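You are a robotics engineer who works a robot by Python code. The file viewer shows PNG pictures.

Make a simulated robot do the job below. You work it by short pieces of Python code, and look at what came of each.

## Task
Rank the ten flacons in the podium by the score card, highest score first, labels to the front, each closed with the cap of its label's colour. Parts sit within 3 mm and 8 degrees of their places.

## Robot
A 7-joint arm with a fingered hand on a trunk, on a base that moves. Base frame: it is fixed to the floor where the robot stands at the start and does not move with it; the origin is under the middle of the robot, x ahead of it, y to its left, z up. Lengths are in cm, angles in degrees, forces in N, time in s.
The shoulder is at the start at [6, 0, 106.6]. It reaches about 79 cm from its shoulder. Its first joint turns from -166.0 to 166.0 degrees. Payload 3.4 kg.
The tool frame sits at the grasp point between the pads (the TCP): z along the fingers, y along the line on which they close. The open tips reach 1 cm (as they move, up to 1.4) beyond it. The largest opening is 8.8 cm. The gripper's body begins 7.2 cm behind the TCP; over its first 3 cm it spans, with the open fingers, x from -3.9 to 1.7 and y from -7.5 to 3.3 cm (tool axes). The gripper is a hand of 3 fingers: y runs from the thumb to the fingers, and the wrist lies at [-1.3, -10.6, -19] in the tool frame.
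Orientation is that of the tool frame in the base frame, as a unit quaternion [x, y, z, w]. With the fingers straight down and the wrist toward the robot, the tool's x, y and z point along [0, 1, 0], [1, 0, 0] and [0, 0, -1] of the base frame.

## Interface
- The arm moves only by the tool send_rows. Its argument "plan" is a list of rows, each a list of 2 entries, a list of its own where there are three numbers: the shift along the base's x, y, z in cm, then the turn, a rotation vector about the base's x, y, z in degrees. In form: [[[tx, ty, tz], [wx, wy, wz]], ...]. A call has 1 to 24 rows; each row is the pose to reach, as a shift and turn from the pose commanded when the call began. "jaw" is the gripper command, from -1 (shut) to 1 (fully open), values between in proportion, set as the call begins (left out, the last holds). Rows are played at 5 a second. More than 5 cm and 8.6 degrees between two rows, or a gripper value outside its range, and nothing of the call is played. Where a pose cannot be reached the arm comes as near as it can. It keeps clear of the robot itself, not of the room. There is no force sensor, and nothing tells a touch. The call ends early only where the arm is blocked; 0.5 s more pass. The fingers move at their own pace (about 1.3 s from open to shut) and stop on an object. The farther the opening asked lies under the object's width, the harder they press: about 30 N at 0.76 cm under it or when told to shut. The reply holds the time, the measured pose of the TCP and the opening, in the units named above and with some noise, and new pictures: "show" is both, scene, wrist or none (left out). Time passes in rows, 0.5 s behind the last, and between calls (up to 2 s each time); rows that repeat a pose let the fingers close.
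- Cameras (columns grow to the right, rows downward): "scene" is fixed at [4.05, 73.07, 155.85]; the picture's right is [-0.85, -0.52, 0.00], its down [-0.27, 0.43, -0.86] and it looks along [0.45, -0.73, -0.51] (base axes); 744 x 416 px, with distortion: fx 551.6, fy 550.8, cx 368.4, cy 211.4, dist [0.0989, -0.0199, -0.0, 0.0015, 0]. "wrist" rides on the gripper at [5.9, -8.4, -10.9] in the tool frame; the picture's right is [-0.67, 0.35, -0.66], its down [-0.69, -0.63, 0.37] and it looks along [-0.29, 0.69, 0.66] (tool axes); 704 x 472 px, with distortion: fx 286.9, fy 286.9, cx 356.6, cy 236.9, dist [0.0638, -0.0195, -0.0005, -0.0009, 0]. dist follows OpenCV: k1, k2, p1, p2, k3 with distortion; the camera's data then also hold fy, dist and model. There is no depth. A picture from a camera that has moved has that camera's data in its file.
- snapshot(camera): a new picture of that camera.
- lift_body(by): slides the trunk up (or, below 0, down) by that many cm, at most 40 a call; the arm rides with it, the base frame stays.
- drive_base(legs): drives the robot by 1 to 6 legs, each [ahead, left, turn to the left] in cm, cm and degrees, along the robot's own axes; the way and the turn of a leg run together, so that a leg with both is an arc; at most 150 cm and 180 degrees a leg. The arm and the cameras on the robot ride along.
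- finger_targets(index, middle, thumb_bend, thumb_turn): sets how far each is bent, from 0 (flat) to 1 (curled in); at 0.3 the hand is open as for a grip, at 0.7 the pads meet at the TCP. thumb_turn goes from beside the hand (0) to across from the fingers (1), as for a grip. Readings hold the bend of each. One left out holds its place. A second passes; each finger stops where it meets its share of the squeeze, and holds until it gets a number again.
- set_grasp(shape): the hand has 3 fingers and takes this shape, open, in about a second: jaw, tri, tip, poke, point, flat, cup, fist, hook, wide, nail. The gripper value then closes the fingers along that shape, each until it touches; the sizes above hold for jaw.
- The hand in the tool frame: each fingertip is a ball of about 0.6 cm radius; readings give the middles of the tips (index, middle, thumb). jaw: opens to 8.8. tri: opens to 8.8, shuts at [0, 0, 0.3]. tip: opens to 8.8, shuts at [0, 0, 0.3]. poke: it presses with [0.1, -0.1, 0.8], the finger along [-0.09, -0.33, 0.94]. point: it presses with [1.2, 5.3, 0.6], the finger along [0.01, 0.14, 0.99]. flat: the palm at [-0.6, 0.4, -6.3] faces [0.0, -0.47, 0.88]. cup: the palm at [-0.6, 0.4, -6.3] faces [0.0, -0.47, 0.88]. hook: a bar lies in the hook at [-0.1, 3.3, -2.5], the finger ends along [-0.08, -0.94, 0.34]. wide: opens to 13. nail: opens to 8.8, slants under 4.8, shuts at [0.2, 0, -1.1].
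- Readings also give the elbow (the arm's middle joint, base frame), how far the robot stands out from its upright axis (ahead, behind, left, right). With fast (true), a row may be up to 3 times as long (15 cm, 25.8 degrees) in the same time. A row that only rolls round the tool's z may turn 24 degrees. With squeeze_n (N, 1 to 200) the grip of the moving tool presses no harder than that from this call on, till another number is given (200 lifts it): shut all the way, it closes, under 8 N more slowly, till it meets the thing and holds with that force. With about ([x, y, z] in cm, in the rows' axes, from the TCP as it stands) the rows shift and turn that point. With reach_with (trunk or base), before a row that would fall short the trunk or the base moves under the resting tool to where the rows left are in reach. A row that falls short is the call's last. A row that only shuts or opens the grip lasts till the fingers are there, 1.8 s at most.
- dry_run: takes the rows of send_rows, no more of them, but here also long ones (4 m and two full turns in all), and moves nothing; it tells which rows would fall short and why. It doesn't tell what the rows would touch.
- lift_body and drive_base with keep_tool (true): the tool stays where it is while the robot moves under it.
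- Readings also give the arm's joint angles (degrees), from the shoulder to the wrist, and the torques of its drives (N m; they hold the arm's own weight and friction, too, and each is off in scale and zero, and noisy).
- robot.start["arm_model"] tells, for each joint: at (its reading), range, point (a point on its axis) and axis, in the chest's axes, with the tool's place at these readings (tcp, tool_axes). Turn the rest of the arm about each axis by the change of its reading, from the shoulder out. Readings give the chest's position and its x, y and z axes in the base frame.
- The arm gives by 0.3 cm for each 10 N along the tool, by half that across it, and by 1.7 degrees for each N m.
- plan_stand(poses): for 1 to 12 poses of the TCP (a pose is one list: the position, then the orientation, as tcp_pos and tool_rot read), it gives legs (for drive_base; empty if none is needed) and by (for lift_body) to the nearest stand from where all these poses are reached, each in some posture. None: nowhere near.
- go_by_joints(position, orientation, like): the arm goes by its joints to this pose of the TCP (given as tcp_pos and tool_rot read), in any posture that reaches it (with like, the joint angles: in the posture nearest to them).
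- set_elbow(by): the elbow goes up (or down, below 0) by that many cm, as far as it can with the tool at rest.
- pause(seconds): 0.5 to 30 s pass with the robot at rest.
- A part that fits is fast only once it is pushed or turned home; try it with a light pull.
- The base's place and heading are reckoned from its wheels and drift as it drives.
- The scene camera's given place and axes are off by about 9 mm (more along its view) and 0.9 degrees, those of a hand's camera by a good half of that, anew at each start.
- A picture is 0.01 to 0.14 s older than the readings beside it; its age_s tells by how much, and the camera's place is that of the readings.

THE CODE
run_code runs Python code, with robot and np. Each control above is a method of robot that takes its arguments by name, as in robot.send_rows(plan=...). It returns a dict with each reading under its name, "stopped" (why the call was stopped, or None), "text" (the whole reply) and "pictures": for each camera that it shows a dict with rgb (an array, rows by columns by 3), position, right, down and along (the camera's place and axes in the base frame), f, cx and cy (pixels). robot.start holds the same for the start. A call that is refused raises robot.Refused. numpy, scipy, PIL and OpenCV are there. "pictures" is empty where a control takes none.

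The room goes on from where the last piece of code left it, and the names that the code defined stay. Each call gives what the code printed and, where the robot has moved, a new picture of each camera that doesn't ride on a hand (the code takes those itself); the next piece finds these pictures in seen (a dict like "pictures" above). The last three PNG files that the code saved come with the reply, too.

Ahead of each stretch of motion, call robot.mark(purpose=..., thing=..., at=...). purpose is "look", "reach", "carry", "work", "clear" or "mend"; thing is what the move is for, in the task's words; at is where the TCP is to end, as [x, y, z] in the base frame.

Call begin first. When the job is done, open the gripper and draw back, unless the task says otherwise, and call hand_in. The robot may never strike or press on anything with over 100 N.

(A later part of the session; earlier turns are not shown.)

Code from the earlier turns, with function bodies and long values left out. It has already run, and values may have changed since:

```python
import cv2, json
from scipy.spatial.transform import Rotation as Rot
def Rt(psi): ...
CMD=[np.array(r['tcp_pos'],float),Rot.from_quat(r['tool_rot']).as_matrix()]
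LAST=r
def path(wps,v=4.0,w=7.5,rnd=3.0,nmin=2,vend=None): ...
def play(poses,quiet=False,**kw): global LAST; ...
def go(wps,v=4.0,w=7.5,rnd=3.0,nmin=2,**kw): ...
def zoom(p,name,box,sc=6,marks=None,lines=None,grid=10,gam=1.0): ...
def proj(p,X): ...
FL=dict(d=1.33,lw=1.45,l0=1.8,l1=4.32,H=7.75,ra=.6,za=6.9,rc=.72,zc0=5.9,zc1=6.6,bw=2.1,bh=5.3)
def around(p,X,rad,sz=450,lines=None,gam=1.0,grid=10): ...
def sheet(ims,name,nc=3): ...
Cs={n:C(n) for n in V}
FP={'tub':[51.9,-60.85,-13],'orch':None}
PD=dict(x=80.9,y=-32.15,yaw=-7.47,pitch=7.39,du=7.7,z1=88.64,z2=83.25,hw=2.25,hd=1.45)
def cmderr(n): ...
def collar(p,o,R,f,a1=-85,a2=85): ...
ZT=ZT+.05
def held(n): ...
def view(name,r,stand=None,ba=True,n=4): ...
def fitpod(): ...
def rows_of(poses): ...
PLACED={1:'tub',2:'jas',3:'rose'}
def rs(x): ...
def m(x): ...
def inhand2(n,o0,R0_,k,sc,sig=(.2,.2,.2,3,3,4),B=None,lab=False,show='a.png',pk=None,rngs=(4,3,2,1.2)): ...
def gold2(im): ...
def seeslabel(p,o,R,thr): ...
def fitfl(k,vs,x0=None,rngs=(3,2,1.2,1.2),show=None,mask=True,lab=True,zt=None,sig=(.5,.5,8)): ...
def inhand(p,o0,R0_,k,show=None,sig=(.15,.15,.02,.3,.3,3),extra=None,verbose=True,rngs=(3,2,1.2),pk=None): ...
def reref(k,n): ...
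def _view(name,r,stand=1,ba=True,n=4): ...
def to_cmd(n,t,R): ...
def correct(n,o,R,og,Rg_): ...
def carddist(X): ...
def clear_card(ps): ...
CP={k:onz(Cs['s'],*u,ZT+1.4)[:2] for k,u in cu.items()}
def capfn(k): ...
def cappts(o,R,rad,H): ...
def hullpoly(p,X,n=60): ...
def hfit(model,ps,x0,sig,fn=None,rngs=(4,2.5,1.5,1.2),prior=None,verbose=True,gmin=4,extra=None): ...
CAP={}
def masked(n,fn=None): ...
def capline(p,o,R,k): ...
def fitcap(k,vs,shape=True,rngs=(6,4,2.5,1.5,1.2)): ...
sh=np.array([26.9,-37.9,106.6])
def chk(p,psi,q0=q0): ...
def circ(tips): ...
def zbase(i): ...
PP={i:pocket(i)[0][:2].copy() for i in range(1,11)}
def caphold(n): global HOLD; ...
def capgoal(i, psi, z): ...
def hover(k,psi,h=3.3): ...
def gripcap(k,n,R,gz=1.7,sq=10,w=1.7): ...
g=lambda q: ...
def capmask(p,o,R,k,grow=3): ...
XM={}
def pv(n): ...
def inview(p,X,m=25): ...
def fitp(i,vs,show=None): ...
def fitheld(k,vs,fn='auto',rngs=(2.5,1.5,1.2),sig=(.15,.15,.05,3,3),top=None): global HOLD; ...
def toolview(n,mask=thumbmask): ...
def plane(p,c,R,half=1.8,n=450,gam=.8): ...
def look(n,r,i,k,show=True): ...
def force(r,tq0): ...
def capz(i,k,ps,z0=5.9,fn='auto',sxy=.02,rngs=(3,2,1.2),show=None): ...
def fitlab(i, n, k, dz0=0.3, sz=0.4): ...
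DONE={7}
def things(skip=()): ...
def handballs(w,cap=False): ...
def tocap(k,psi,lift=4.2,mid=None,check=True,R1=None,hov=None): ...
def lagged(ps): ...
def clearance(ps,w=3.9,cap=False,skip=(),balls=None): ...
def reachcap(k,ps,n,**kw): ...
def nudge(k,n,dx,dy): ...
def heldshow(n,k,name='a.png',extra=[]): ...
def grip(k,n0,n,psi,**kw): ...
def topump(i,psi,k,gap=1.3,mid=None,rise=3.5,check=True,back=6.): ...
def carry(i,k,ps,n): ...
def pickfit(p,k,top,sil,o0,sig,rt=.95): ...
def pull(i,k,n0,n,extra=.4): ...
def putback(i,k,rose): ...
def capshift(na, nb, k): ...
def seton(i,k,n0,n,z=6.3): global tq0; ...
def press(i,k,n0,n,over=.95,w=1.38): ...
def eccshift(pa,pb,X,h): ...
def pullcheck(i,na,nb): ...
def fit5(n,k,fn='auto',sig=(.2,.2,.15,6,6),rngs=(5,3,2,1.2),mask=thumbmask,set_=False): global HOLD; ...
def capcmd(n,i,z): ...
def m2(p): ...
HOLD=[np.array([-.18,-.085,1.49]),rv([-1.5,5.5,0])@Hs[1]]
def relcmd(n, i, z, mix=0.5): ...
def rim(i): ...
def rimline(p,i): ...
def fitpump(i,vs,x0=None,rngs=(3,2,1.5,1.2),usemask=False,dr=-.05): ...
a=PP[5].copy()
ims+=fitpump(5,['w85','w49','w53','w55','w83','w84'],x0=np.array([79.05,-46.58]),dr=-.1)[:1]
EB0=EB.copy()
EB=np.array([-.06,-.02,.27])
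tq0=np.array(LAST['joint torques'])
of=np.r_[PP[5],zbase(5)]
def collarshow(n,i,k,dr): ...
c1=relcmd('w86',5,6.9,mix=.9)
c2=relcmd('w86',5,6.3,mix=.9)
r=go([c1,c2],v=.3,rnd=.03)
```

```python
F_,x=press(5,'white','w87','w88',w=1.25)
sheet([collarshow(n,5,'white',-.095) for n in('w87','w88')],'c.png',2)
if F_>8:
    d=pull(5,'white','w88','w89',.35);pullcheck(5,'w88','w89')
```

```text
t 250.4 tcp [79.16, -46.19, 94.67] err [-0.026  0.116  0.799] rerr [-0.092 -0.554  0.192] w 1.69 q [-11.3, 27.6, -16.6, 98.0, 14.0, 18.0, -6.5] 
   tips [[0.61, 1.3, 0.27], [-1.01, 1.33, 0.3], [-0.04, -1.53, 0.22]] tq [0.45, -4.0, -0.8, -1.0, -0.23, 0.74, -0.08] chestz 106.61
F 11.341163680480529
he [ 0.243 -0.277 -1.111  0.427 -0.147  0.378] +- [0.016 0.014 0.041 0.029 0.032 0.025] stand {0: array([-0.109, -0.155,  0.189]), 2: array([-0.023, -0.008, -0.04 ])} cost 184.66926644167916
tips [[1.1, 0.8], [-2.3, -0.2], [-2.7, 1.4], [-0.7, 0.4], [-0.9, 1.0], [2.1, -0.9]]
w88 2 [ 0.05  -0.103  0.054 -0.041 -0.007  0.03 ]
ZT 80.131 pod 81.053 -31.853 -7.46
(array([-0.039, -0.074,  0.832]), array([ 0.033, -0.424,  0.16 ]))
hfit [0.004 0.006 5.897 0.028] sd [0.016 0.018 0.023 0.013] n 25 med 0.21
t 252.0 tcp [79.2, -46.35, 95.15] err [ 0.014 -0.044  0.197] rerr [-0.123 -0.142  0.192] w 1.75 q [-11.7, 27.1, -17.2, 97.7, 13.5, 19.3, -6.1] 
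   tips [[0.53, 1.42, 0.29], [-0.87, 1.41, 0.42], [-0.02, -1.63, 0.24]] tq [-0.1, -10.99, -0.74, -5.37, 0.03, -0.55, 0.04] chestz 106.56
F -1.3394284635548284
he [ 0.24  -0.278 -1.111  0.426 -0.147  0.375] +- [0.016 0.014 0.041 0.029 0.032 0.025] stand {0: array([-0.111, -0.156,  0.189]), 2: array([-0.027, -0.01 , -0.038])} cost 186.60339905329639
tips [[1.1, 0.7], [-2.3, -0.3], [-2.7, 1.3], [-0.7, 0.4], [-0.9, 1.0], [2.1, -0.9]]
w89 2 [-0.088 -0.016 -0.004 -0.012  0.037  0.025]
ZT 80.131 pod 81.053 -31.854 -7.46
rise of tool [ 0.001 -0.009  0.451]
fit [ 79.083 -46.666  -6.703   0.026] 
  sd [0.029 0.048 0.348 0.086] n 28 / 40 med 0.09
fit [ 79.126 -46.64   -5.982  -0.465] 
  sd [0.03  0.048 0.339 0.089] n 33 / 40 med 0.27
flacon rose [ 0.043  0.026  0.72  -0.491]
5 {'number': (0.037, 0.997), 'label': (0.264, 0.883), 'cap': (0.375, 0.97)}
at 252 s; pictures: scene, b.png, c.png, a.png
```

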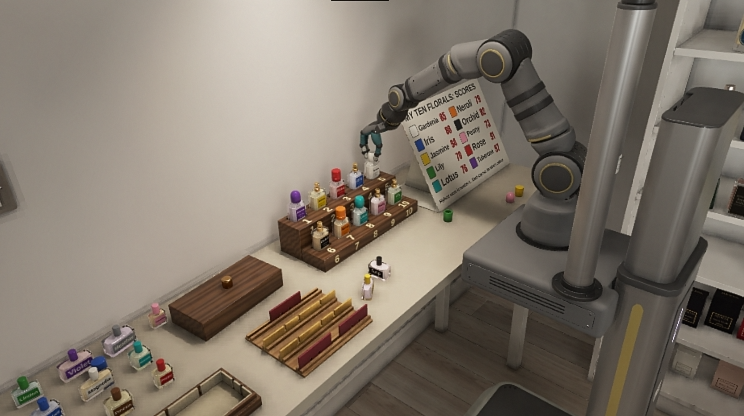

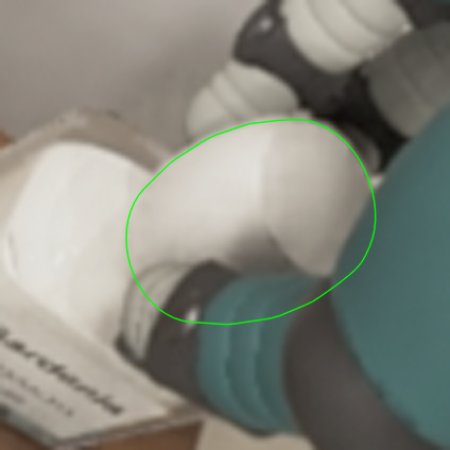

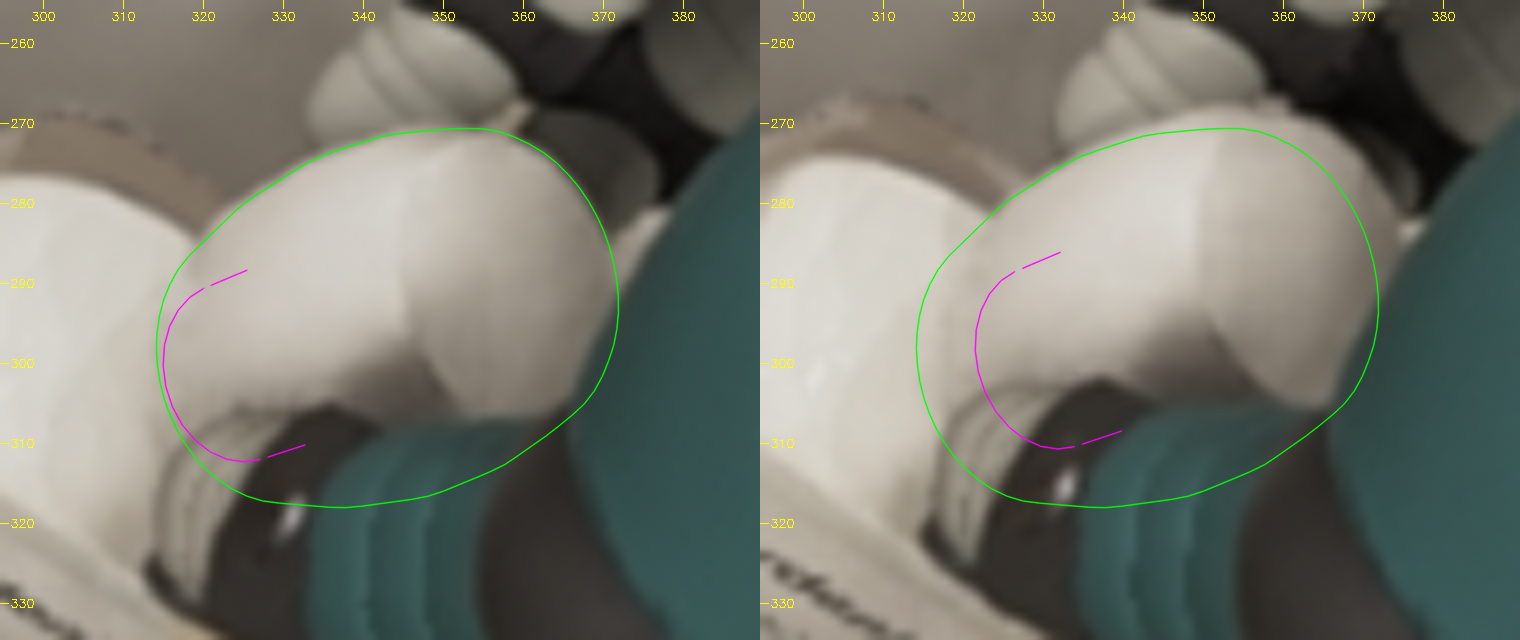

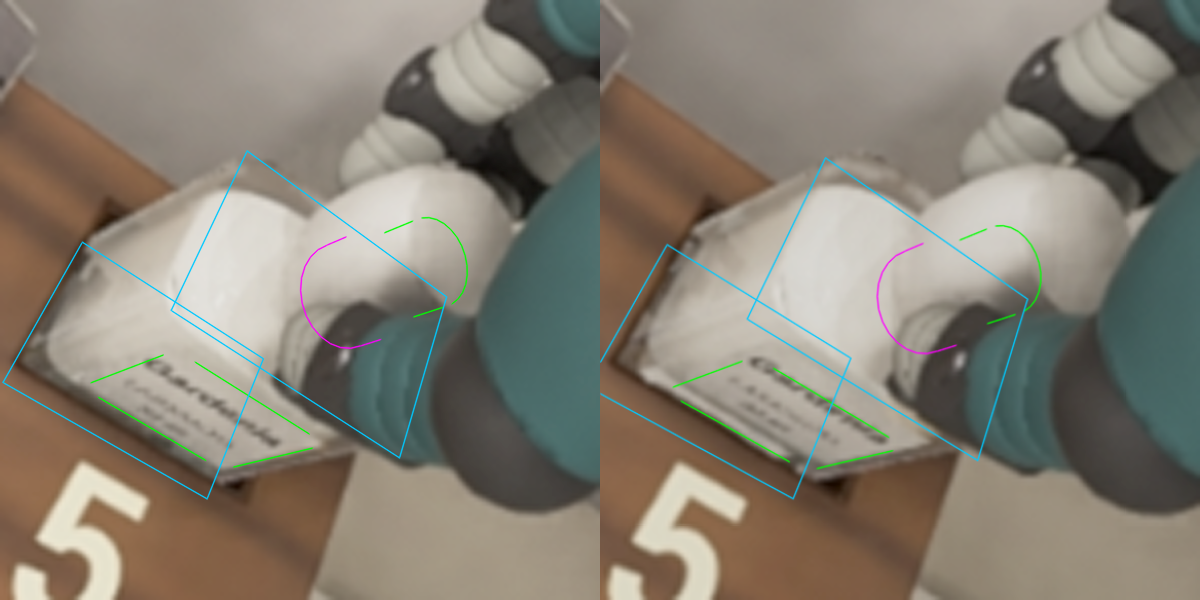

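```python
putback(5,'white',.35);EB=EB0.copy()
hov=hover('pink',-5);a=CMD[0]+[0,0,4.2]
wps=[(a,None),(a+[-5,.6,0],None),(np.array([58,-46.5,96.]),Rt(-12)),(np.array([48.5,-56,92.]),Rt(-8)),(np.r_[hov[:2]+[.3,2.5],88.3],Rt(-5)),(hov,Rt(-5))]
ps=path(wps,v=3.6,rnd=2.5);print(len(ps),clearance(ps));print(robot.dry_run(plan=rows_of(ps))['text'])
```

```text
t 253.2 tcp [79.19, -46.37, 94.85] err [ 0.004 -0.064  0.447] rerr [-0.143 -0.303  0.353] w 1.72 q [-11.2, 27.6, -16.6, 97.8, 13.9, 18.6, -6.5] 
   tips [[0.52, 1.32, 0.29], [-0.87, 1.34, 0.23], [0.01, -1.51, 0.17]] tq [1.13, -7.8, -1.17, -3.27, -0.15, 0.05, -0.07] chestz 106.57
F 4.506687804861285
17 {'p5': 0.15, 'b5': 0.43, 'pink': 1.76, 'card': 3.48, 'yellow': 3.71, 'wall': 4.09}
would fall short: row 9, 10, 11, 12, 13, 14 (row 9: joint 4 at its end (1 is at the shoulder); short by 2.8 cm and 1.0 degrees; another posture of the arm reaches the last pose; with reach_with the robot looks for a place from which the rows are in reach)
fingertips at the last pose, as now bent (base frame): [[48.2, -67.4, 84.8], [48.2, -68.9, 84.8], [43.1, -67.5, 85.0]]
at 255 s; pictures: scene
```

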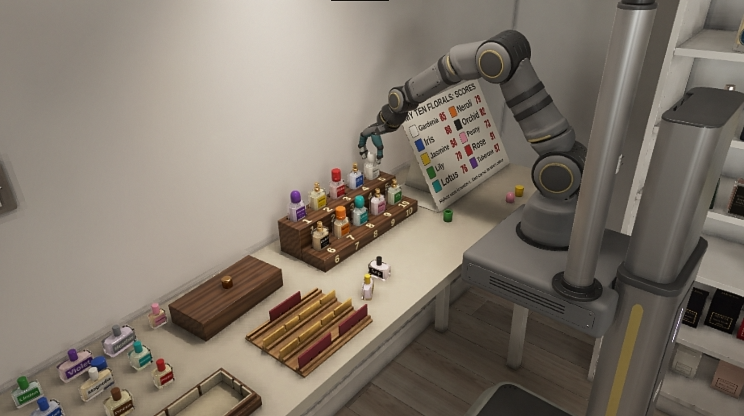

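```python
a=CMD[0]+[0,0,4.9]
wps=[(a,None),(a+[-5,.6,0],None),(np.array([63.5,-46.5,97.]),Rt(-5)),(np.array([58.5,-53.5,95.]),Rt(2)),(np.array([52.5,-61.5,92.]),Rt(3)),(np.r_[hov[:2]+[1.3,1.3],88.5],Rt(0)),(hover('pink',0),Rt(0))]
ps=path(wps,v=3.4,rnd=2.2);print(len(ps),clearance(ps));print(robot.dry_run(plan=rows_of(ps))['text'])
print([round(np.linalg.norm(P_+R_@[-1.3,-10.6,-19]-sh),1) for P_,R_ in ps])
```

```text
17 {'b5': 0.43, 'p5': 0.51, 'pink': 1.76, 'card': 3.38, 'yellow': 3.73, 'wall': 4.09}
every row is in reach
fingertips at the last pose, as now bent (base frame): [[48.2, -67.2, 84.8], [48.3, -68.7, 84.8], [43.1, -67.7, 85.0]]
[np.float64(43.0), np.float64(43.0), np.float64(40.4), np.float64(37.3), np.float64(34.1), np.float64(31.1), np.float64(28.9), np.float64(28.2), np.float64(28.1), np.float64(28.2), np.float64(28.6), np.float64(29.4), np.float64(30.0), np.float64(30.5), np.float64(31.3), np.float64(31.9), np.float64(32.2)]
at 255 s; pictures: scene
```

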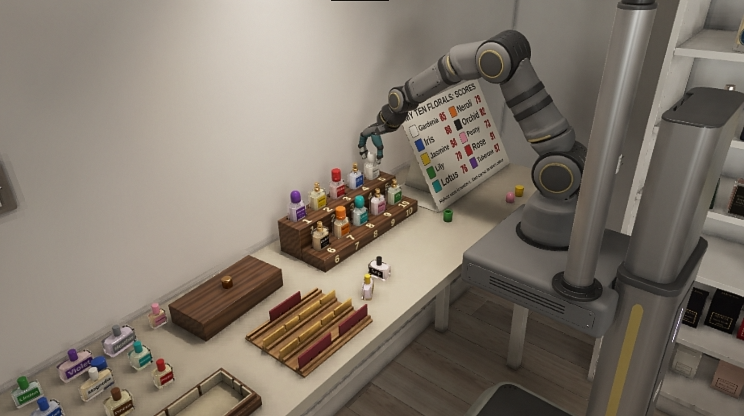

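```python
reachcap('pink',ps,'w90')
```

```text
t 258.5 tcp [45.79, -67.76, 85.3] err [ 0.11  -0.113  0.169] rerr [0.405 0.081 0.162] w 3.76 q [22.6, 33.8, -48.3, 125.7, 83.4, 59.6, -136.7] 
   tips [[0.5, 2.51, 0.45], [-0.95, 2.67, 0.33], [0.04, -2.58, 0.14]] tq [0.26, -7.16, -1.75, -3.13, 0.29, 0.27, 0.0] chestz 106.56
he [ 0.239 -0.282 -1.111  0.421 -0.142  0.37 ] +- [0.016 0.014 0.041 0.029 0.031 0.024] stand {0: array([-0.114, -0.153,  0.184]), 2: array([-0.023, -0.002, -0.039])} cost 188.3314547552656
tips [[1.1, 0.8], [-2.3, -0.3], [-2.7, 1.3], [-0.7, 0.4], [-0.9, 0.9], [2.1, -0.9]]
w90 8 [ 0.002  0.042  0.041  0.005 -0.042  0.053]
ZT 80.130 pod 81.056 -31.845 -7.46
(array([ 0.001, -0.075,  0.155]), array([0.446, 0.02 , 0.02 ]))
at 259 s; pictures: scene, a.png, w.png
```

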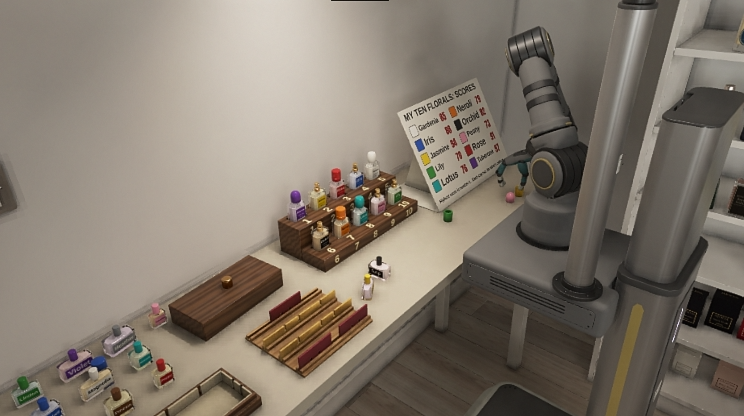

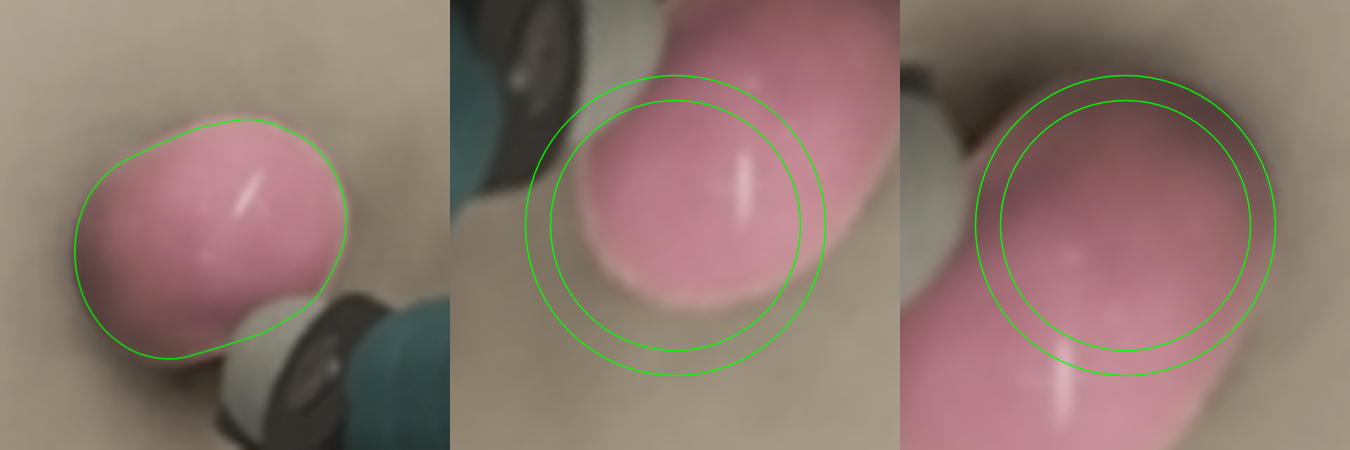

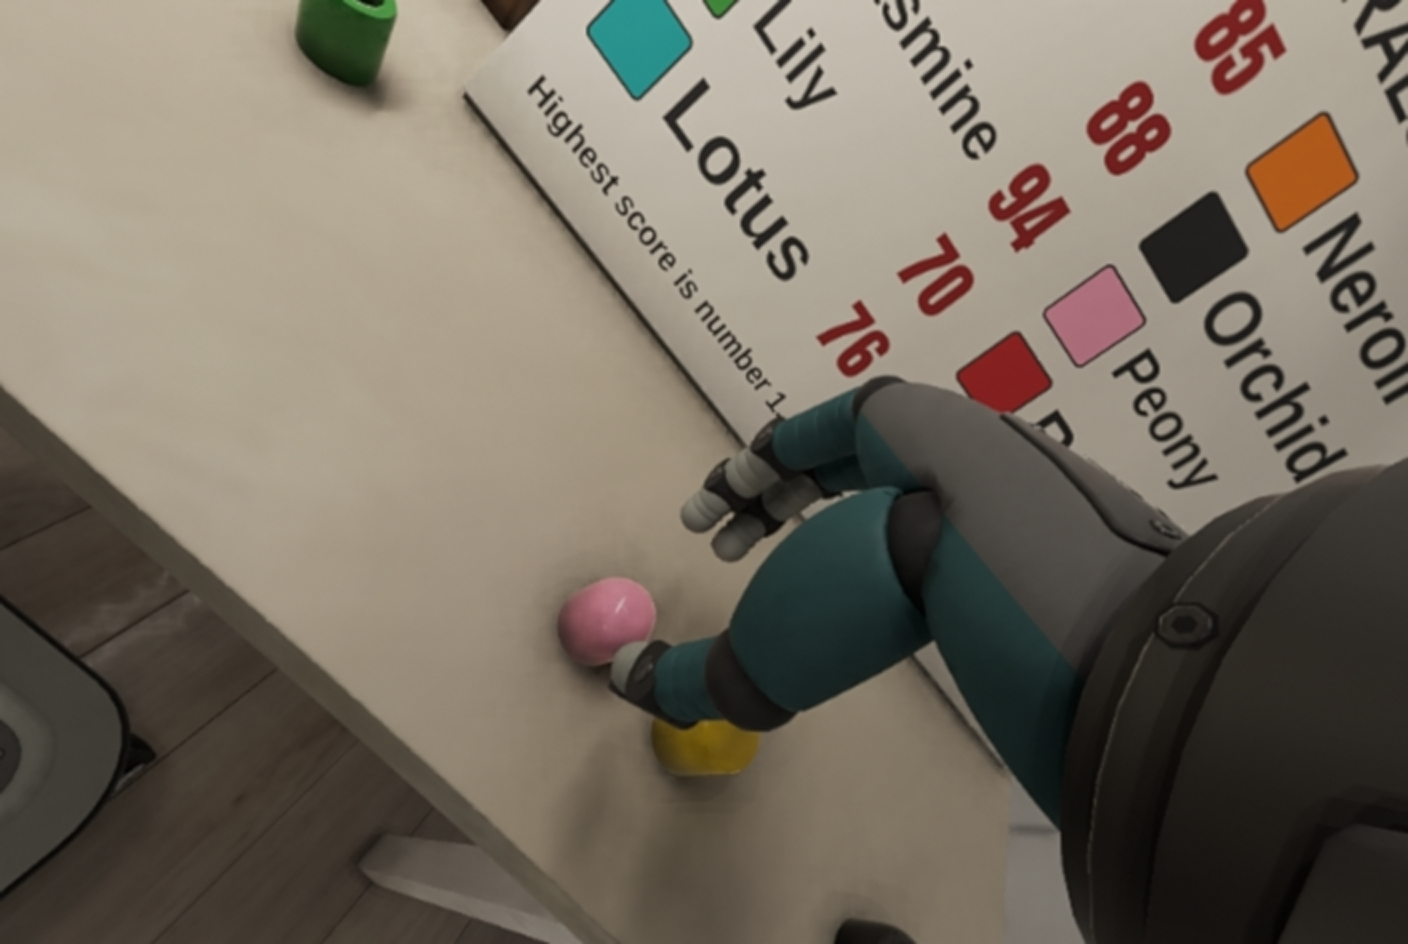

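```python
CAP['pink']['rad']=CAP['purple']['rad']+[.05,.05,.05,.05,.04,.03,.02]
nudge('pink','w90',0,-.02)
ref=around(Cs['w90'],np.r_[CP['pink'],ZT+1.4],2.6,450,[capline(Cs['w90'],np.r_[CP['pink'],ZT],np.eye(3),'pink')],gam=.8,grid=0)
grip('pink','w90','w91',0,gz=1.55,w=1.62)
HOLD[0][0]+=.17;heldshow('w91','pink','a.png',[ref])
```

```text
t 261.4 tcp [45.77, -67.83, 81.65] err [ 0.126 -0.173  0.196] rerr [ 0.097 -0.175  0.17 ] w 1.7 q [26.7, 40.3, -43.3, 125.0, 90.6, 59.6, -143.8] 
   tips [[0.48, 1.38, 0.29], [-1.04, 1.4, 0.33], [-0.04, -1.58, 0.18]] tq [0.12, -7.82, -2.02, -2.38, 0.25, 0.38, -0.02] chestz 106.56
he [ 0.236 -0.278 -1.112  0.427 -0.138  0.373] +- [0.016 0.014 0.041 0.029 0.031 0.024] stand {0: array([-0.112, -0.157,  0.187]), 2: array([-0.019,  0.002, -0.049])} cost 190.9342311393516
tips [[1.0, 0.7], [-2.4, -0.3], [-2.7, 1.3], [-0.7, 0.3], [-0.9, 0.9], [2.1, -0.9]]
w91 6 [-0.031 -0.045 -0.034  0.033  0.008 -0.067]
ZT 80.132 pod 81.057 -31.851 -7.47
(array([-0.073, -0.053,  0.221]), array([ 0.121, -0.189, -0.03 ])) (array([-0.298, -0.009]), np.float64(1.5921808272470679), array([ 60.732, 117.76 , -80.66 ])) [0.63, 0.63, 0.62, 1.0]
HOLD [-0.297 -0.015  1.543] [ 0.257  0.058 -0.039]
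at 261 s; pictures: scene, a.png
```

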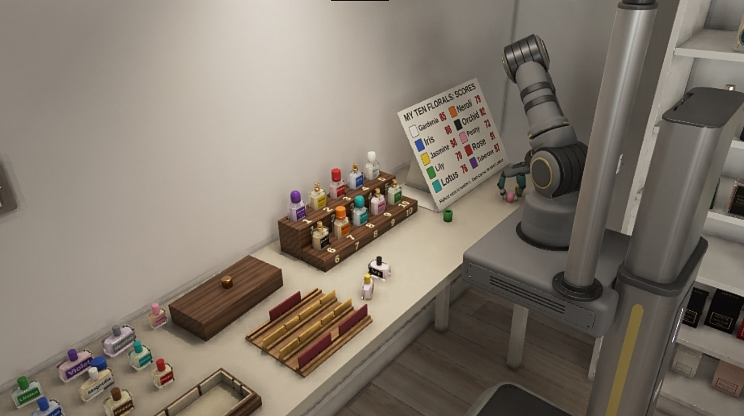

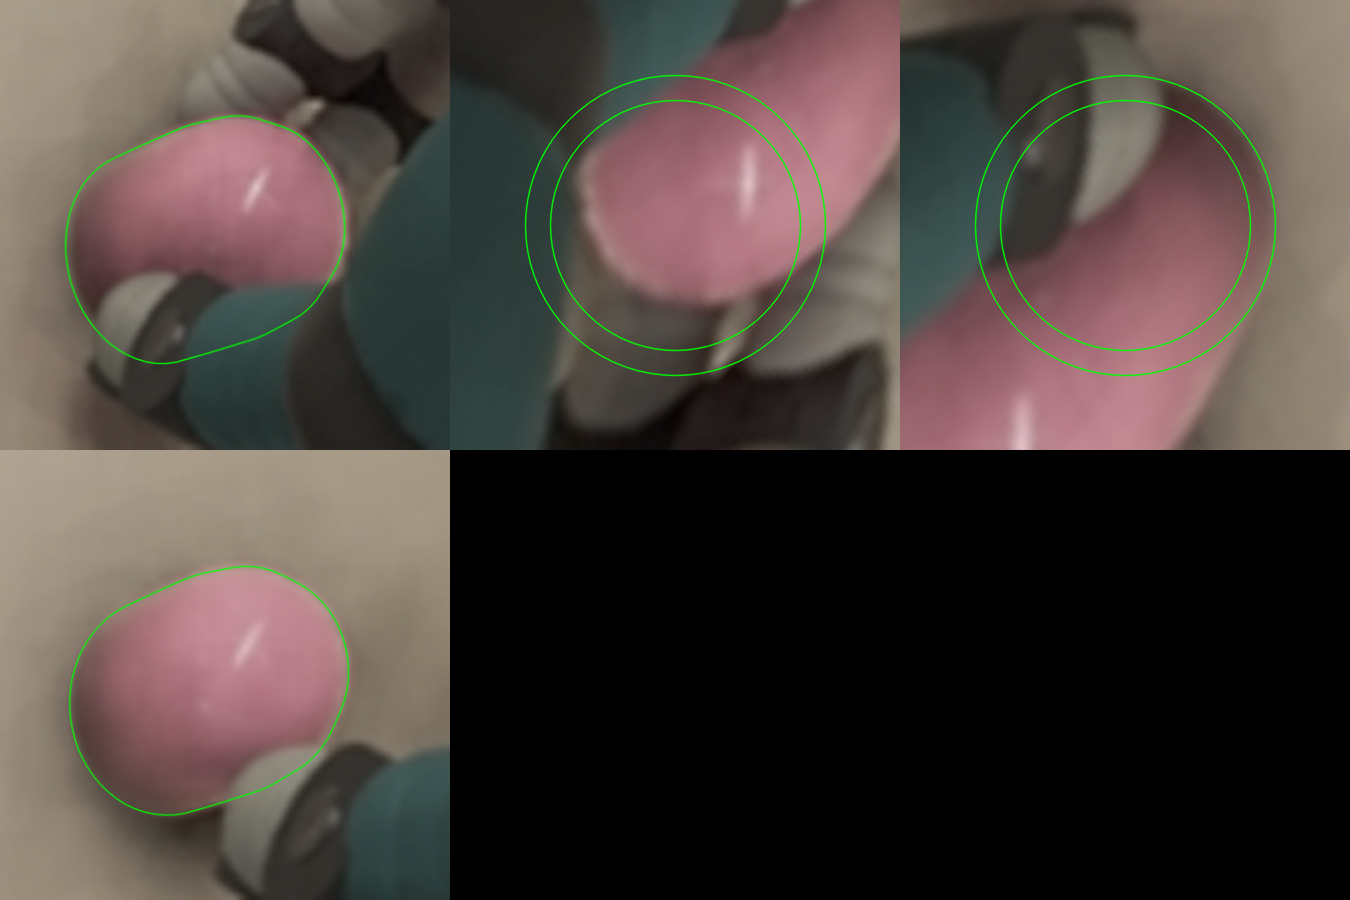

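```python
def carry(i,k,ps,n,dr=0.,others=()):
    robot.mark(purpose='carry',thing=k+' cap',at=(ps[-1][0]-[0,0,3.2]).round(1).tolist())
    r=play(ps);p=view(n,r);print(cmderr(n),circ(r['fingertips']))
    XM[n]=capmask(p,*held(n),k)
    im=heldshow(n,k,None);old=PP[i].copy()
    im2=fitpump(i,[n],dr=dr);a=PP[i].copy()
    if others: fitpump(i,[n]+list(others),dr=dr)
    print('pump single',a,'joint',PP[i],'before',old);FP[PLACED[i]]=np.r_[PP[i],PD['yaw']]
    sheet(im+[cv2.resize(im2[0],(450,450))],'a.png',4);return r
def carry_ok(ps,k):
    c=clearance(ps,2.,True,skip=(k,));c.pop('table',None);d=robot.dry_run(plan=rows_of(ps[:24]))['text'];print(d);return min(c.values())>.65 and d.startswith('every')
mid=[(np.array([52.5,-61,89.5]),Rt(2)),(np.array([58,-53,92.5]),Rt(2))]
ps=topump(9,0,'pink',rise=4.5,mid=mid,check=False)
if carry_ok(ps,'pink'): r=carry(9,'pink',ps,'w92',.03,['w52','w85'])
```

```text
rows 15 {'table': -0.43, 'p9': 0.79, 'card': 2.08, 'yellow': 2.19, 'b4': 2.3, 'p4': 2.79}
every row is in reach
fingertips at the last pose, as now bent (base frame): [[73.9, -37.6, 92.4], [73.9, -39.1, 92.4], [70.9, -38.1, 92.5]]
t 265.1 tcp [72.52, -37.93, 92.8] err [0.039 0.123 0.179] rerr [ 0.3   -0.148  0.163] w 1.86 q [-34.8, 18.2, -32.5, 118.6, 52.6, 13.1, -49.1] 
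   tips [[0.5, 1.28, 0.25], [-0.89, 1.43, 0.28], [0.07, -1.49, 0.17]] tq [0.35, -8.0, -0.69, -4.16, 0.17, -0.37, -0.01] chestz 106.66
he [ 0.236 -0.28  -1.111  0.427 -0.139  0.372] +- [0.016 0.014 0.041 0.029 0.031 0.024] stand {0: array([-0.109, -0.154,  0.184]), 2: array([-0.022,  0.003, -0.047])} cost 193.24093590109734
tips [[1.1, 0.7], [-2.3, -0.3], [-2.7, 1.3], [-0.7, 0.3], [-0.9, 0.9], [2.1, -1.0]]
w92 7 [-0.052  0.049  0.005 -0.006  0.024  0.031]
ZT 80.129 pod 81.053 -31.851 -7.47
(array([-0.077,  0.038,  0.199]), array([ 0.361, -0.035,  0.174])) (array([-0.342, -0.008]), np.float64(1.538543570200202), array([ 56.818, 110.864, -74.466]))
fit [ 72.375 -38.269  -0.002  -0.018] 
  sd [0.023 0.017 0.04  0.006] n 24 / 48 med 0.11
9 off centre [ 0.015 -0.097]
fit [ 72.409 -38.29   -0.013  -0.008   0.018   0.063] 
  sd [0.004 0.003 0.012 0.005 0.004 0.003] n 89 / 144 med 0.31
9 off centre [ 0.051 -0.114]
pump single [ 72.375 -38.269] joint [ 72.409 -38.29 ] before [ 72.408 -38.296]
at 265 s; pictures: scene, a.png
```

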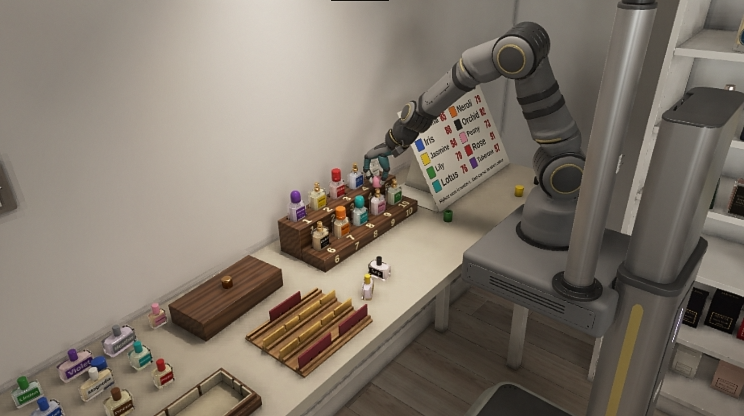

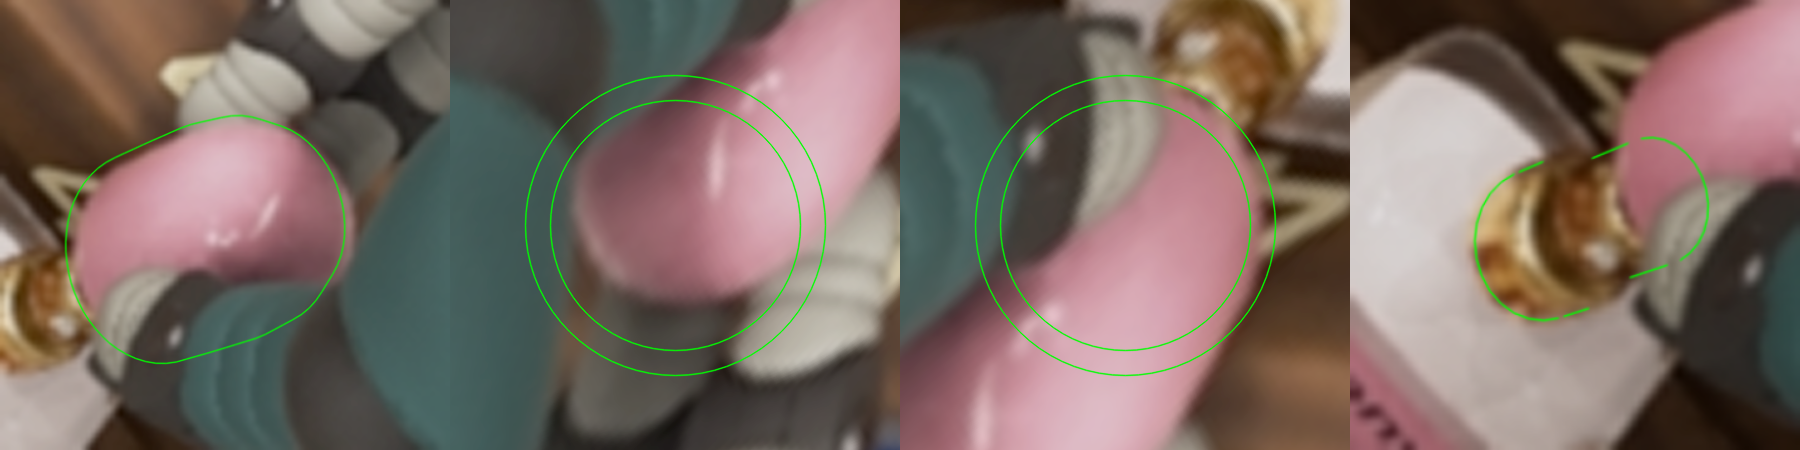

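```python
HOLD[0][:]=[-.215,0,1.543];PP[9]=np.array([72.39,-38.28]);EB=np.array([-.06,-.085,.25])
def stepA(i,k,n0,n,dr):
    global tq0,of
    tq0=np.array(LAST['joint torques']);of=np.r_[PP[i],zbase(i)]
    c1=relcmd(n0,i,8.35,mix=.2);c2=relcmd(n0,i,7.0,mix=.2);print(c1[0]-CMD[0],np.degrees(Rot.from_matrix(c1[1]@CMD[1].T).as_rotvec()))
    r=go([c1,c2],v=.85,rnd=.3);print('F',force(r,tq0))
    view(n,r);print('foot',held(n)[0]-of,cmderr(n))
    sheet([collarshow(m,i,k,dr) for m in(n0,n)],'a.png',2)
def stepB(i,k,n0,n,dr):
    c1=relcmd(n0,i,6.9,mix=.9);c2=relcmd(n0,i,6.3,mix=.9);print(c1[0]-CMD[0])
    r=go([c1,c2],v=.3,rnd=.03);print('F',force(r,tq0))
    view(n,r);print('foot',held(n)[0]-of,cmderr(n))
    sheet([collarshow(m,i,k,dr) for m in(n0,n)],'a.png',2)
stepA(9,'pink','w92','w93',-.01)
```

```text
[-0.035  0.049 -0.741] [-0.361  0.034  0.   ]
t 266.7 tcp [72.44, -37.97, 90.58] err [-0.006  0.033  0.05 ] rerr [-0.068  0.061 -0.001] w 1.64 q [-30.8, 20.5, -27.8, 119.1, 61.3, 10.2, -57.9] 
   tips [[0.52, 1.29, 0.31], [-1.03, 1.36, 0.36], [0.06, -1.57, 0.19]] tq [-0.49, -7.76, -0.73, -4.12, 0.05, -0.3, 0.09] chestz 106.63
F 0.3960067559887708
he [ 0.237 -0.281 -1.111  0.427 -0.141  0.372] +- [0.015 0.014 0.041 0.029 0.03  0.024] stand {0: array([-0.107, -0.151,  0.182]), 2: array([-0.024,  0.003, -0.046])} cost 194.32840701844606
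tips [[1.1, 0.7], [-2.3, -0.3], [-2.7, 1.3], [-0.7, 0.3], [-0.9, 0.9], [2.1, -1.0]]
w93 7 [-0.023  0.031  0.019 -0.012  0.02   0.007]
ZT 80.127 pod 81.052 -31.850 -7.46
foot [ 0.012 -0.04   7.015] (array([-0.049, -0.089,  0.253]), array([-0.038,  0.05 ,  0.031]))
at 267 s; pictures: scene, a.png
```

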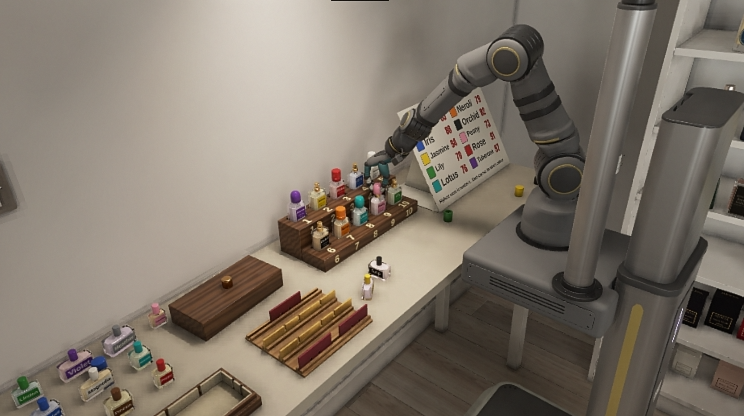

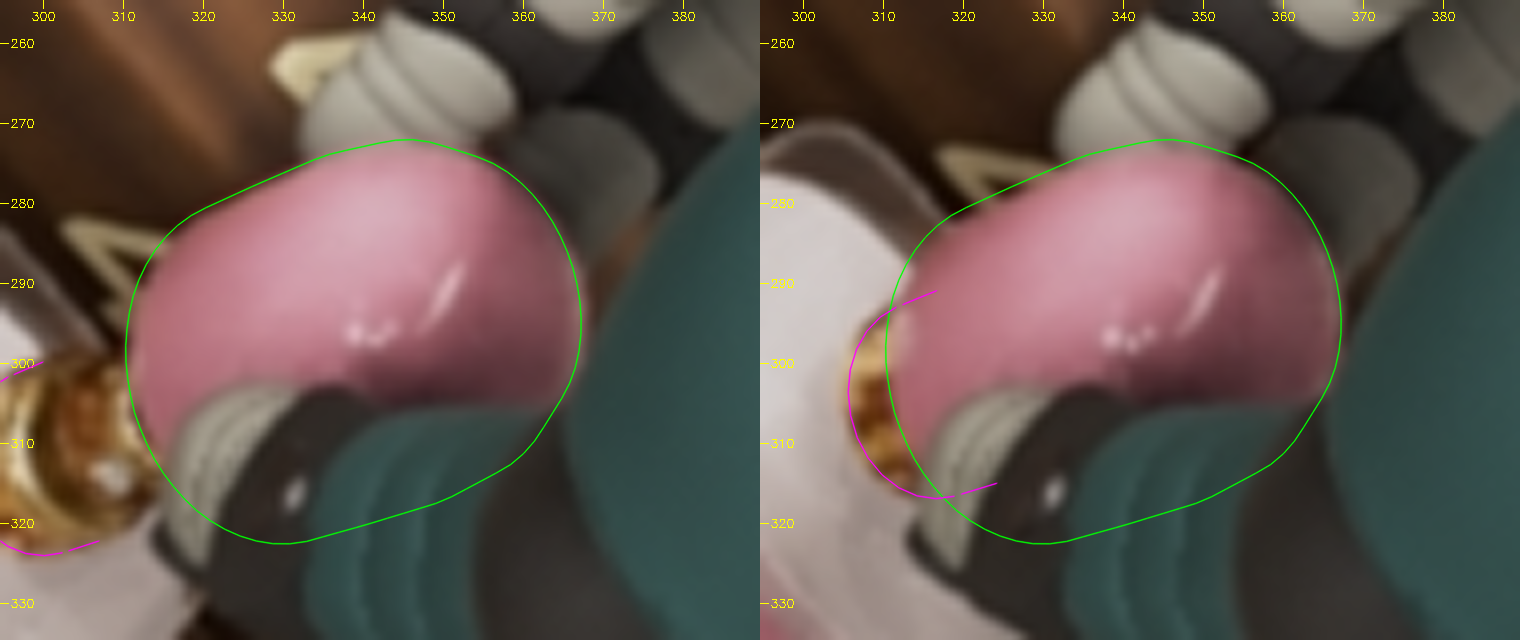

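```python
HOLD[0][:]=[-.235,-.01,1.543]
stepB(9,'pink','w93','w94',-.01)
```

```text
[-0.003  0.048 -0.115]
t 268.1 tcp [72.34, -37.99, 89.91] err [-0.103 -0.035  0.095] rerr [ 0.019 -0.179  0.081] w 1.65 q [-25.4, 20.8, -22.1, 119.5, 66.6, 8.7, -64.0] 
   tips [[0.52, 1.29, 0.31], [-0.84, 1.51, 0.33], [0.01, -1.58, 0.19]] tq [-0.08, -8.72, -0.48, -4.05, 0.13, -0.22, 0.01] chestz 106.63
F -0.853772587080844
he [ 0.236 -0.283 -1.111  0.428 -0.14   0.371] +- [0.015 0.014 0.041 0.029 0.03  0.024] stand {0: array([-0.108, -0.152,  0.182]), 2: array([-0.026,  0.004, -0.045])} cost 196.2830479972497
tips [[1.1, 0.7], [-2.3, -0.3], [-2.7, 1.3], [-0.7, 0.3], [-0.9, 0.8], [2.1, -1.1]]
w94 7 [-0.05   0.058  0.028  0.034  0.022 -0.008]
ZT 80.126 pod 81.049 -31.849 -7.46
foot [-0.028  0.049  6.271] (array([-0.079, -0.046,  0.226]), array([0.189, 0.007, 0.033]))
at 268 s; pictures: scene, a.png
```

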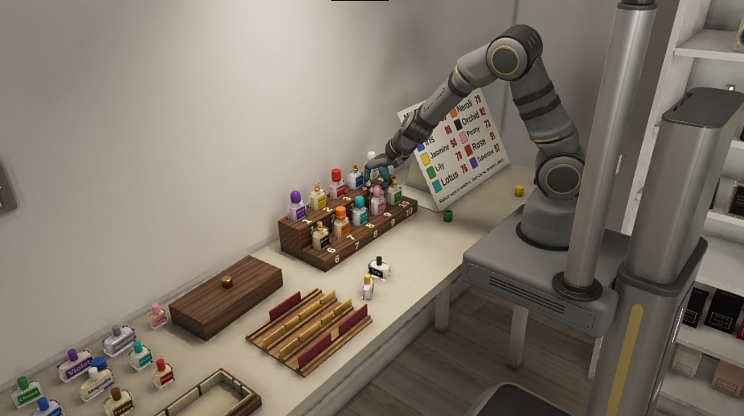

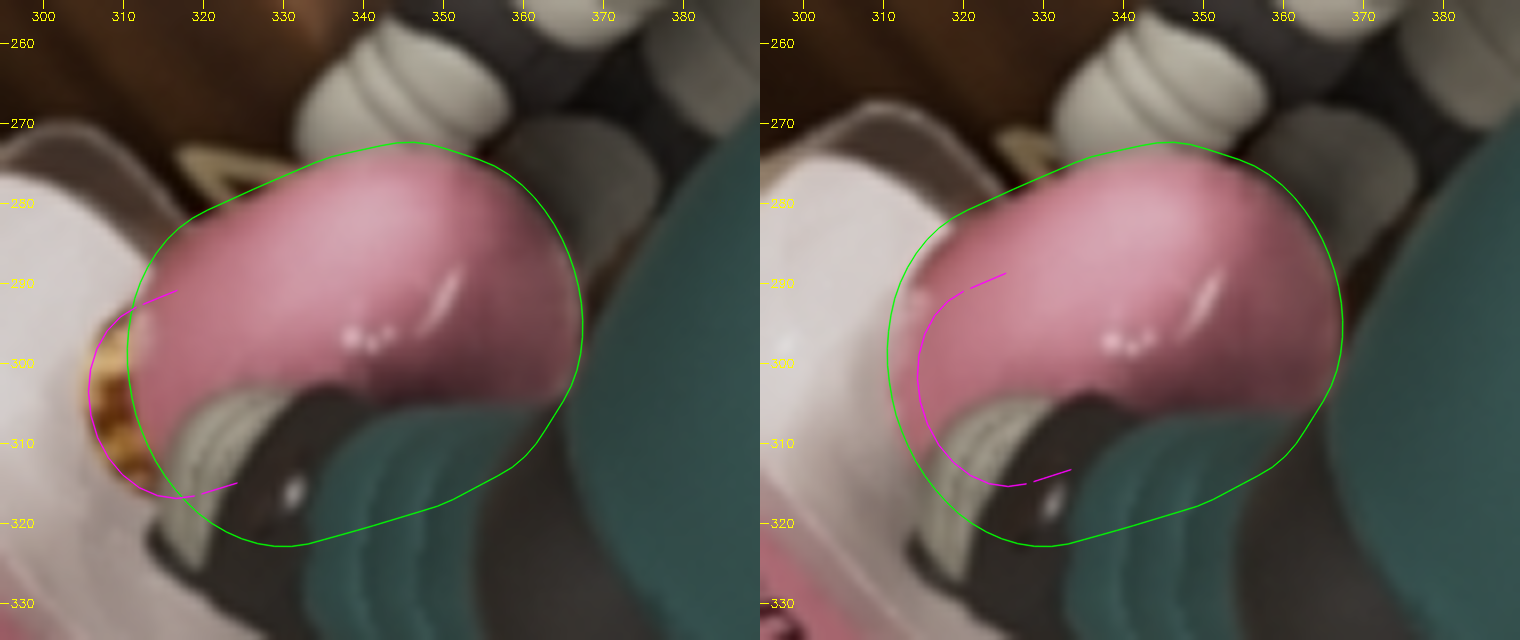

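```python
fitfl('peony',[pv('w92'),pv('w52')],x0=FP['peony'],zt=zbase(9),mask=False,sig=(.02,.02,4))
F_,x=press(9,'pink','w94','w95',w=1.2)
if F_>8 and x[2]<6.2:
    d=pull(9,'pink','w95','w96',.35);pullcheck(9,'w95','w96')
```

```text
fit [ 72.394 -38.306  -8.932   1.615   4.38    1.539   1.395   7.849] 
  sd [0.006 0.004 0.168 0.023 0.02  0.004 0.009 0.014] n 118 / 156 med 0.16
t 270.0 tcp [72.41, -37.86, 89.36] err [-0.033  0.095  0.867] rerr [ 0.181 -0.665  0.001] w 1.73 q [-18.1, 21.3, -14.3, 119.6, 74.0, 6.2, -72.8] 
   tips [[0.51, 1.16, 0.31], [-0.86, 1.21, 0.21], [0.19, -1.37, 0.21]] tq [0.78, 2.05, -1.07, 3.35, -0.53, -0.03, -0.21] chestz 106.56
F 22.40399491953353
he [ 0.236 -0.283 -1.111  0.427 -0.141  0.371] +- [0.015 0.014 0.041 0.028 0.03  0.024] stand {0: array([-0.106, -0.149,  0.18 ]), 2: array([-0.026,  0.003, -0.045])} cost 197.52579483706324
tips [[1.1, 0.7], [-2.3, -0.3], [-2.7, 1.3], [-0.7, 0.3], [-0.9, 0.8], [2.1, -1.0]]
w95 7 [ 0.006 -0.048 -0.019 -0.05  -0.012  0.02 ]
ZT 80.126 pod 81.050 -31.851 -7.46
(array([-0.051, -0.031,  0.944]), array([ 0.245, -0.685,  0.03 ]))
hfit [-0.003 -0.009  6.005 -0.032] sd [0.019 0.017 0.026 0.015] n 22 med 0.28
t 271.3 tcp [72.42, -37.91, 89.74] err [-0.023  0.045  0.053] rerr [ 0.181 -0.017  0.001] w 1.54 q [-24.0, 20.8, -20.7, 119.5, 67.4, 8.3, -65.1] 
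   tips [[0.58, 1.03, 0.29], [-0.98, 1.38, 0.34], [0.12, -1.39, 0.21]] tq [-0.01, -9.27, -0.92, -4.52, 0.02, -0.14, 0.07] chestz 106.61
F -2.2087315566628196
he [ 0.237 -0.285 -1.109  0.426 -0.144  0.37 ] +- [0.015 0.014 0.041 0.028 0.03  0.024] stand {0: array([-0.106, -0.149,  0.18 ]), 2: array([-0.027,  0.005, -0.044])} cost 200.50538605883676
tips [[1.1, 0.7], [-2.3, -0.3], [-2.7, 1.3], [-0.7, 0.3], [-0.8, 0.8], [2.2, -1.1]]
w96 7 [-0.009  0.088 -0.068 -0.006 -0.005  0.053]
ZT 80.126 pod 81.048 -31.849 -7.46
rise of tool [-0.047 -0.025  0.39 ]
fit [ 72.246 -38.256  -8.907   0.275] 
  sd [0.025 0.024 0.291 0.055] n 38 / 40 med 0.06
fit [ 72.361 -38.286  -8.96    0.282] 
  sd [0.027 0.026 0.3   0.061] n 40 / 40 med 0.23
flacon rose [ 0.115 -0.03  -0.053  0.007]
9 {'number': (0.003, 0.994), 'label': (0.215, 0.948), 'cap': (0.172, 0.961)}
at 271 s; pictures: scene, b.png, a.png
```

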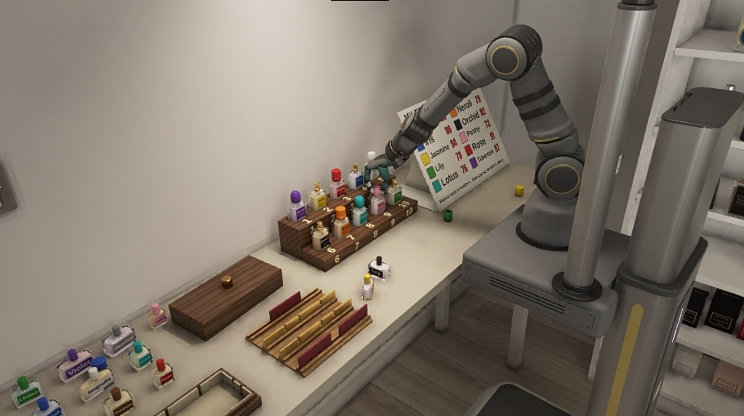

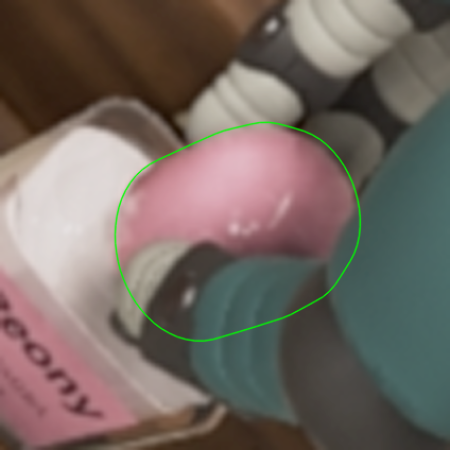

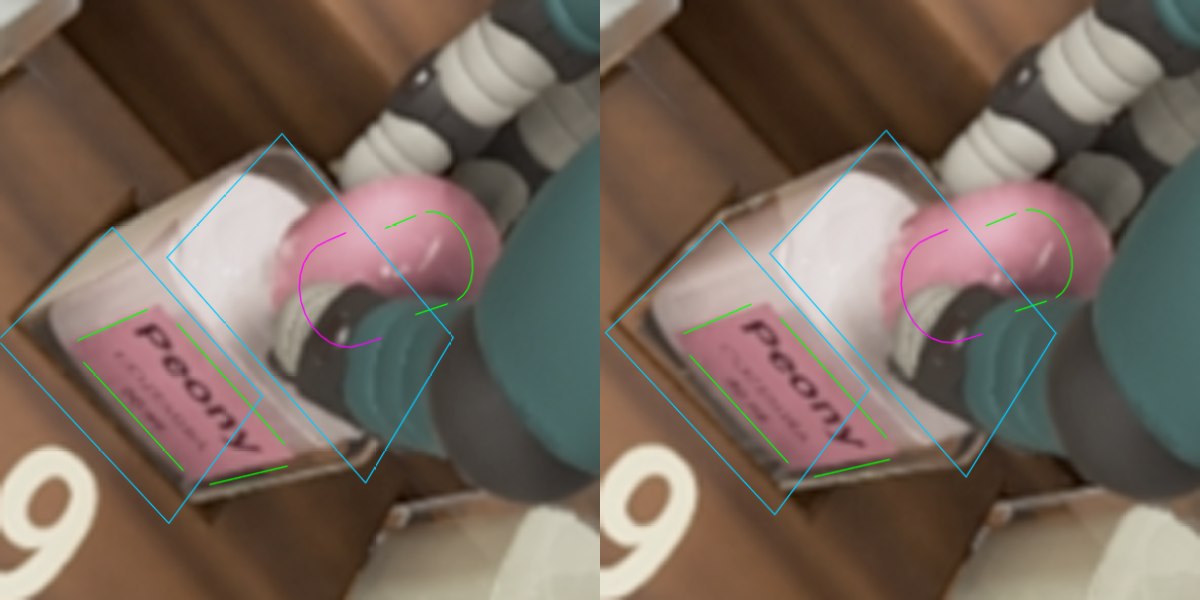

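```python
putback(9,'pink',.27)
def toright(k,psi,first):
    hov=hover(k,psi);a=CMD[0]+[0,0,4.9]
    wps=[(a,None),(a+[-5,-.5,0],None)]+first+[(np.array([57.5,-53,93.5]),Rt(2)),(np.array([51.5,-62,91.]),Rt(2)),(np.r_[hov[:2]+[1.0,2],88.5],Rt(psi)),(hov,Rt(psi))]
    ps=path(wps,v=3.4,rnd=2.2);c=clearance(ps);d=robot.dry_run(plan=rows_of(ps[:24]))['text'];print(len(ps),c,d)
    return ps,min(c.values())>.25 and c.get('card',9)>2 and d.startswith('every')
ps,ok=toright('yellow',0,[(np.array([62,-44.5,94.]),Rt(2))])
if ok: reachcap('yellow',ps,'w97')
```

```text
t 272.1 tcp [72.38, -37.95, 89.69] err [-0.063  0.005  0.473] rerr [ 0.1   -0.26   0.163] w 1.56 q [-22.1, 21.1, -18.7, 119.4, 69.2, 7.7, -67.2] 
   tips [[0.58, 1.03, 0.29], [-0.98, 1.38, 0.34], [0.12, -1.39, 0.21]] tq [1.31, -5.3, -0.96, -2.3, -0.03, -0.48, -0.1] chestz 106.6
F 5.83882514152947
18 {'p9': 0.64, 'b9': 0.64, 'b4': 0.81, 'yellow': 1.76, 'p4': 2.41, 'b8': 4.0} every row is in reach
fingertips at the last pose, as now bent (base frame): [[47.2, -72.1, 84.9], [47.0, -73.4, 85.0], [42.0, -72.5, 85.0]]
t 278.1 tcp [44.88, -72.69, 85.19] err [ 0.139 -0.241  0.064] rerr [0.243 0.081 0.324] w 4.08 q [-68.7, -40.6, -133.8, 114.4, 17.0, 30.5, -96.3] 
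   tips [[0.54, 2.55, 0.35], [-0.88, 2.58, 0.4], [0.06, -2.68, 0.15]] tq [-0.17, 8.31, 2.94, -3.24, 0.17, 0.01, 0.0] chestz 106.68
he [ 0.237 -0.288 -1.108  0.419 -0.14   0.365] +- [0.015 0.014 0.041 0.028 0.029 0.024] stand {0: array([-0.108, -0.147,  0.174]), 2: array([-0.022,  0.015, -0.048])} cost 206.64678760636554
tips [[1.1, 0.7], [-2.3, -0.3], [-2.6, 1.3], [-0.6, 0.3], [-0.8, 0.8], [2.2, -1.1]]
w97 7 [-0.007  0.099  0.081 -0.003 -0.145  0.08 ]
ZT 80.124 pod 81.051 -31.842 -7.47
(array([ 0.054, -0.156,  0.037]), array([ 0.319, -0.037,  0.175]))
at 278 s; pictures: scene, a.png, w.png
```

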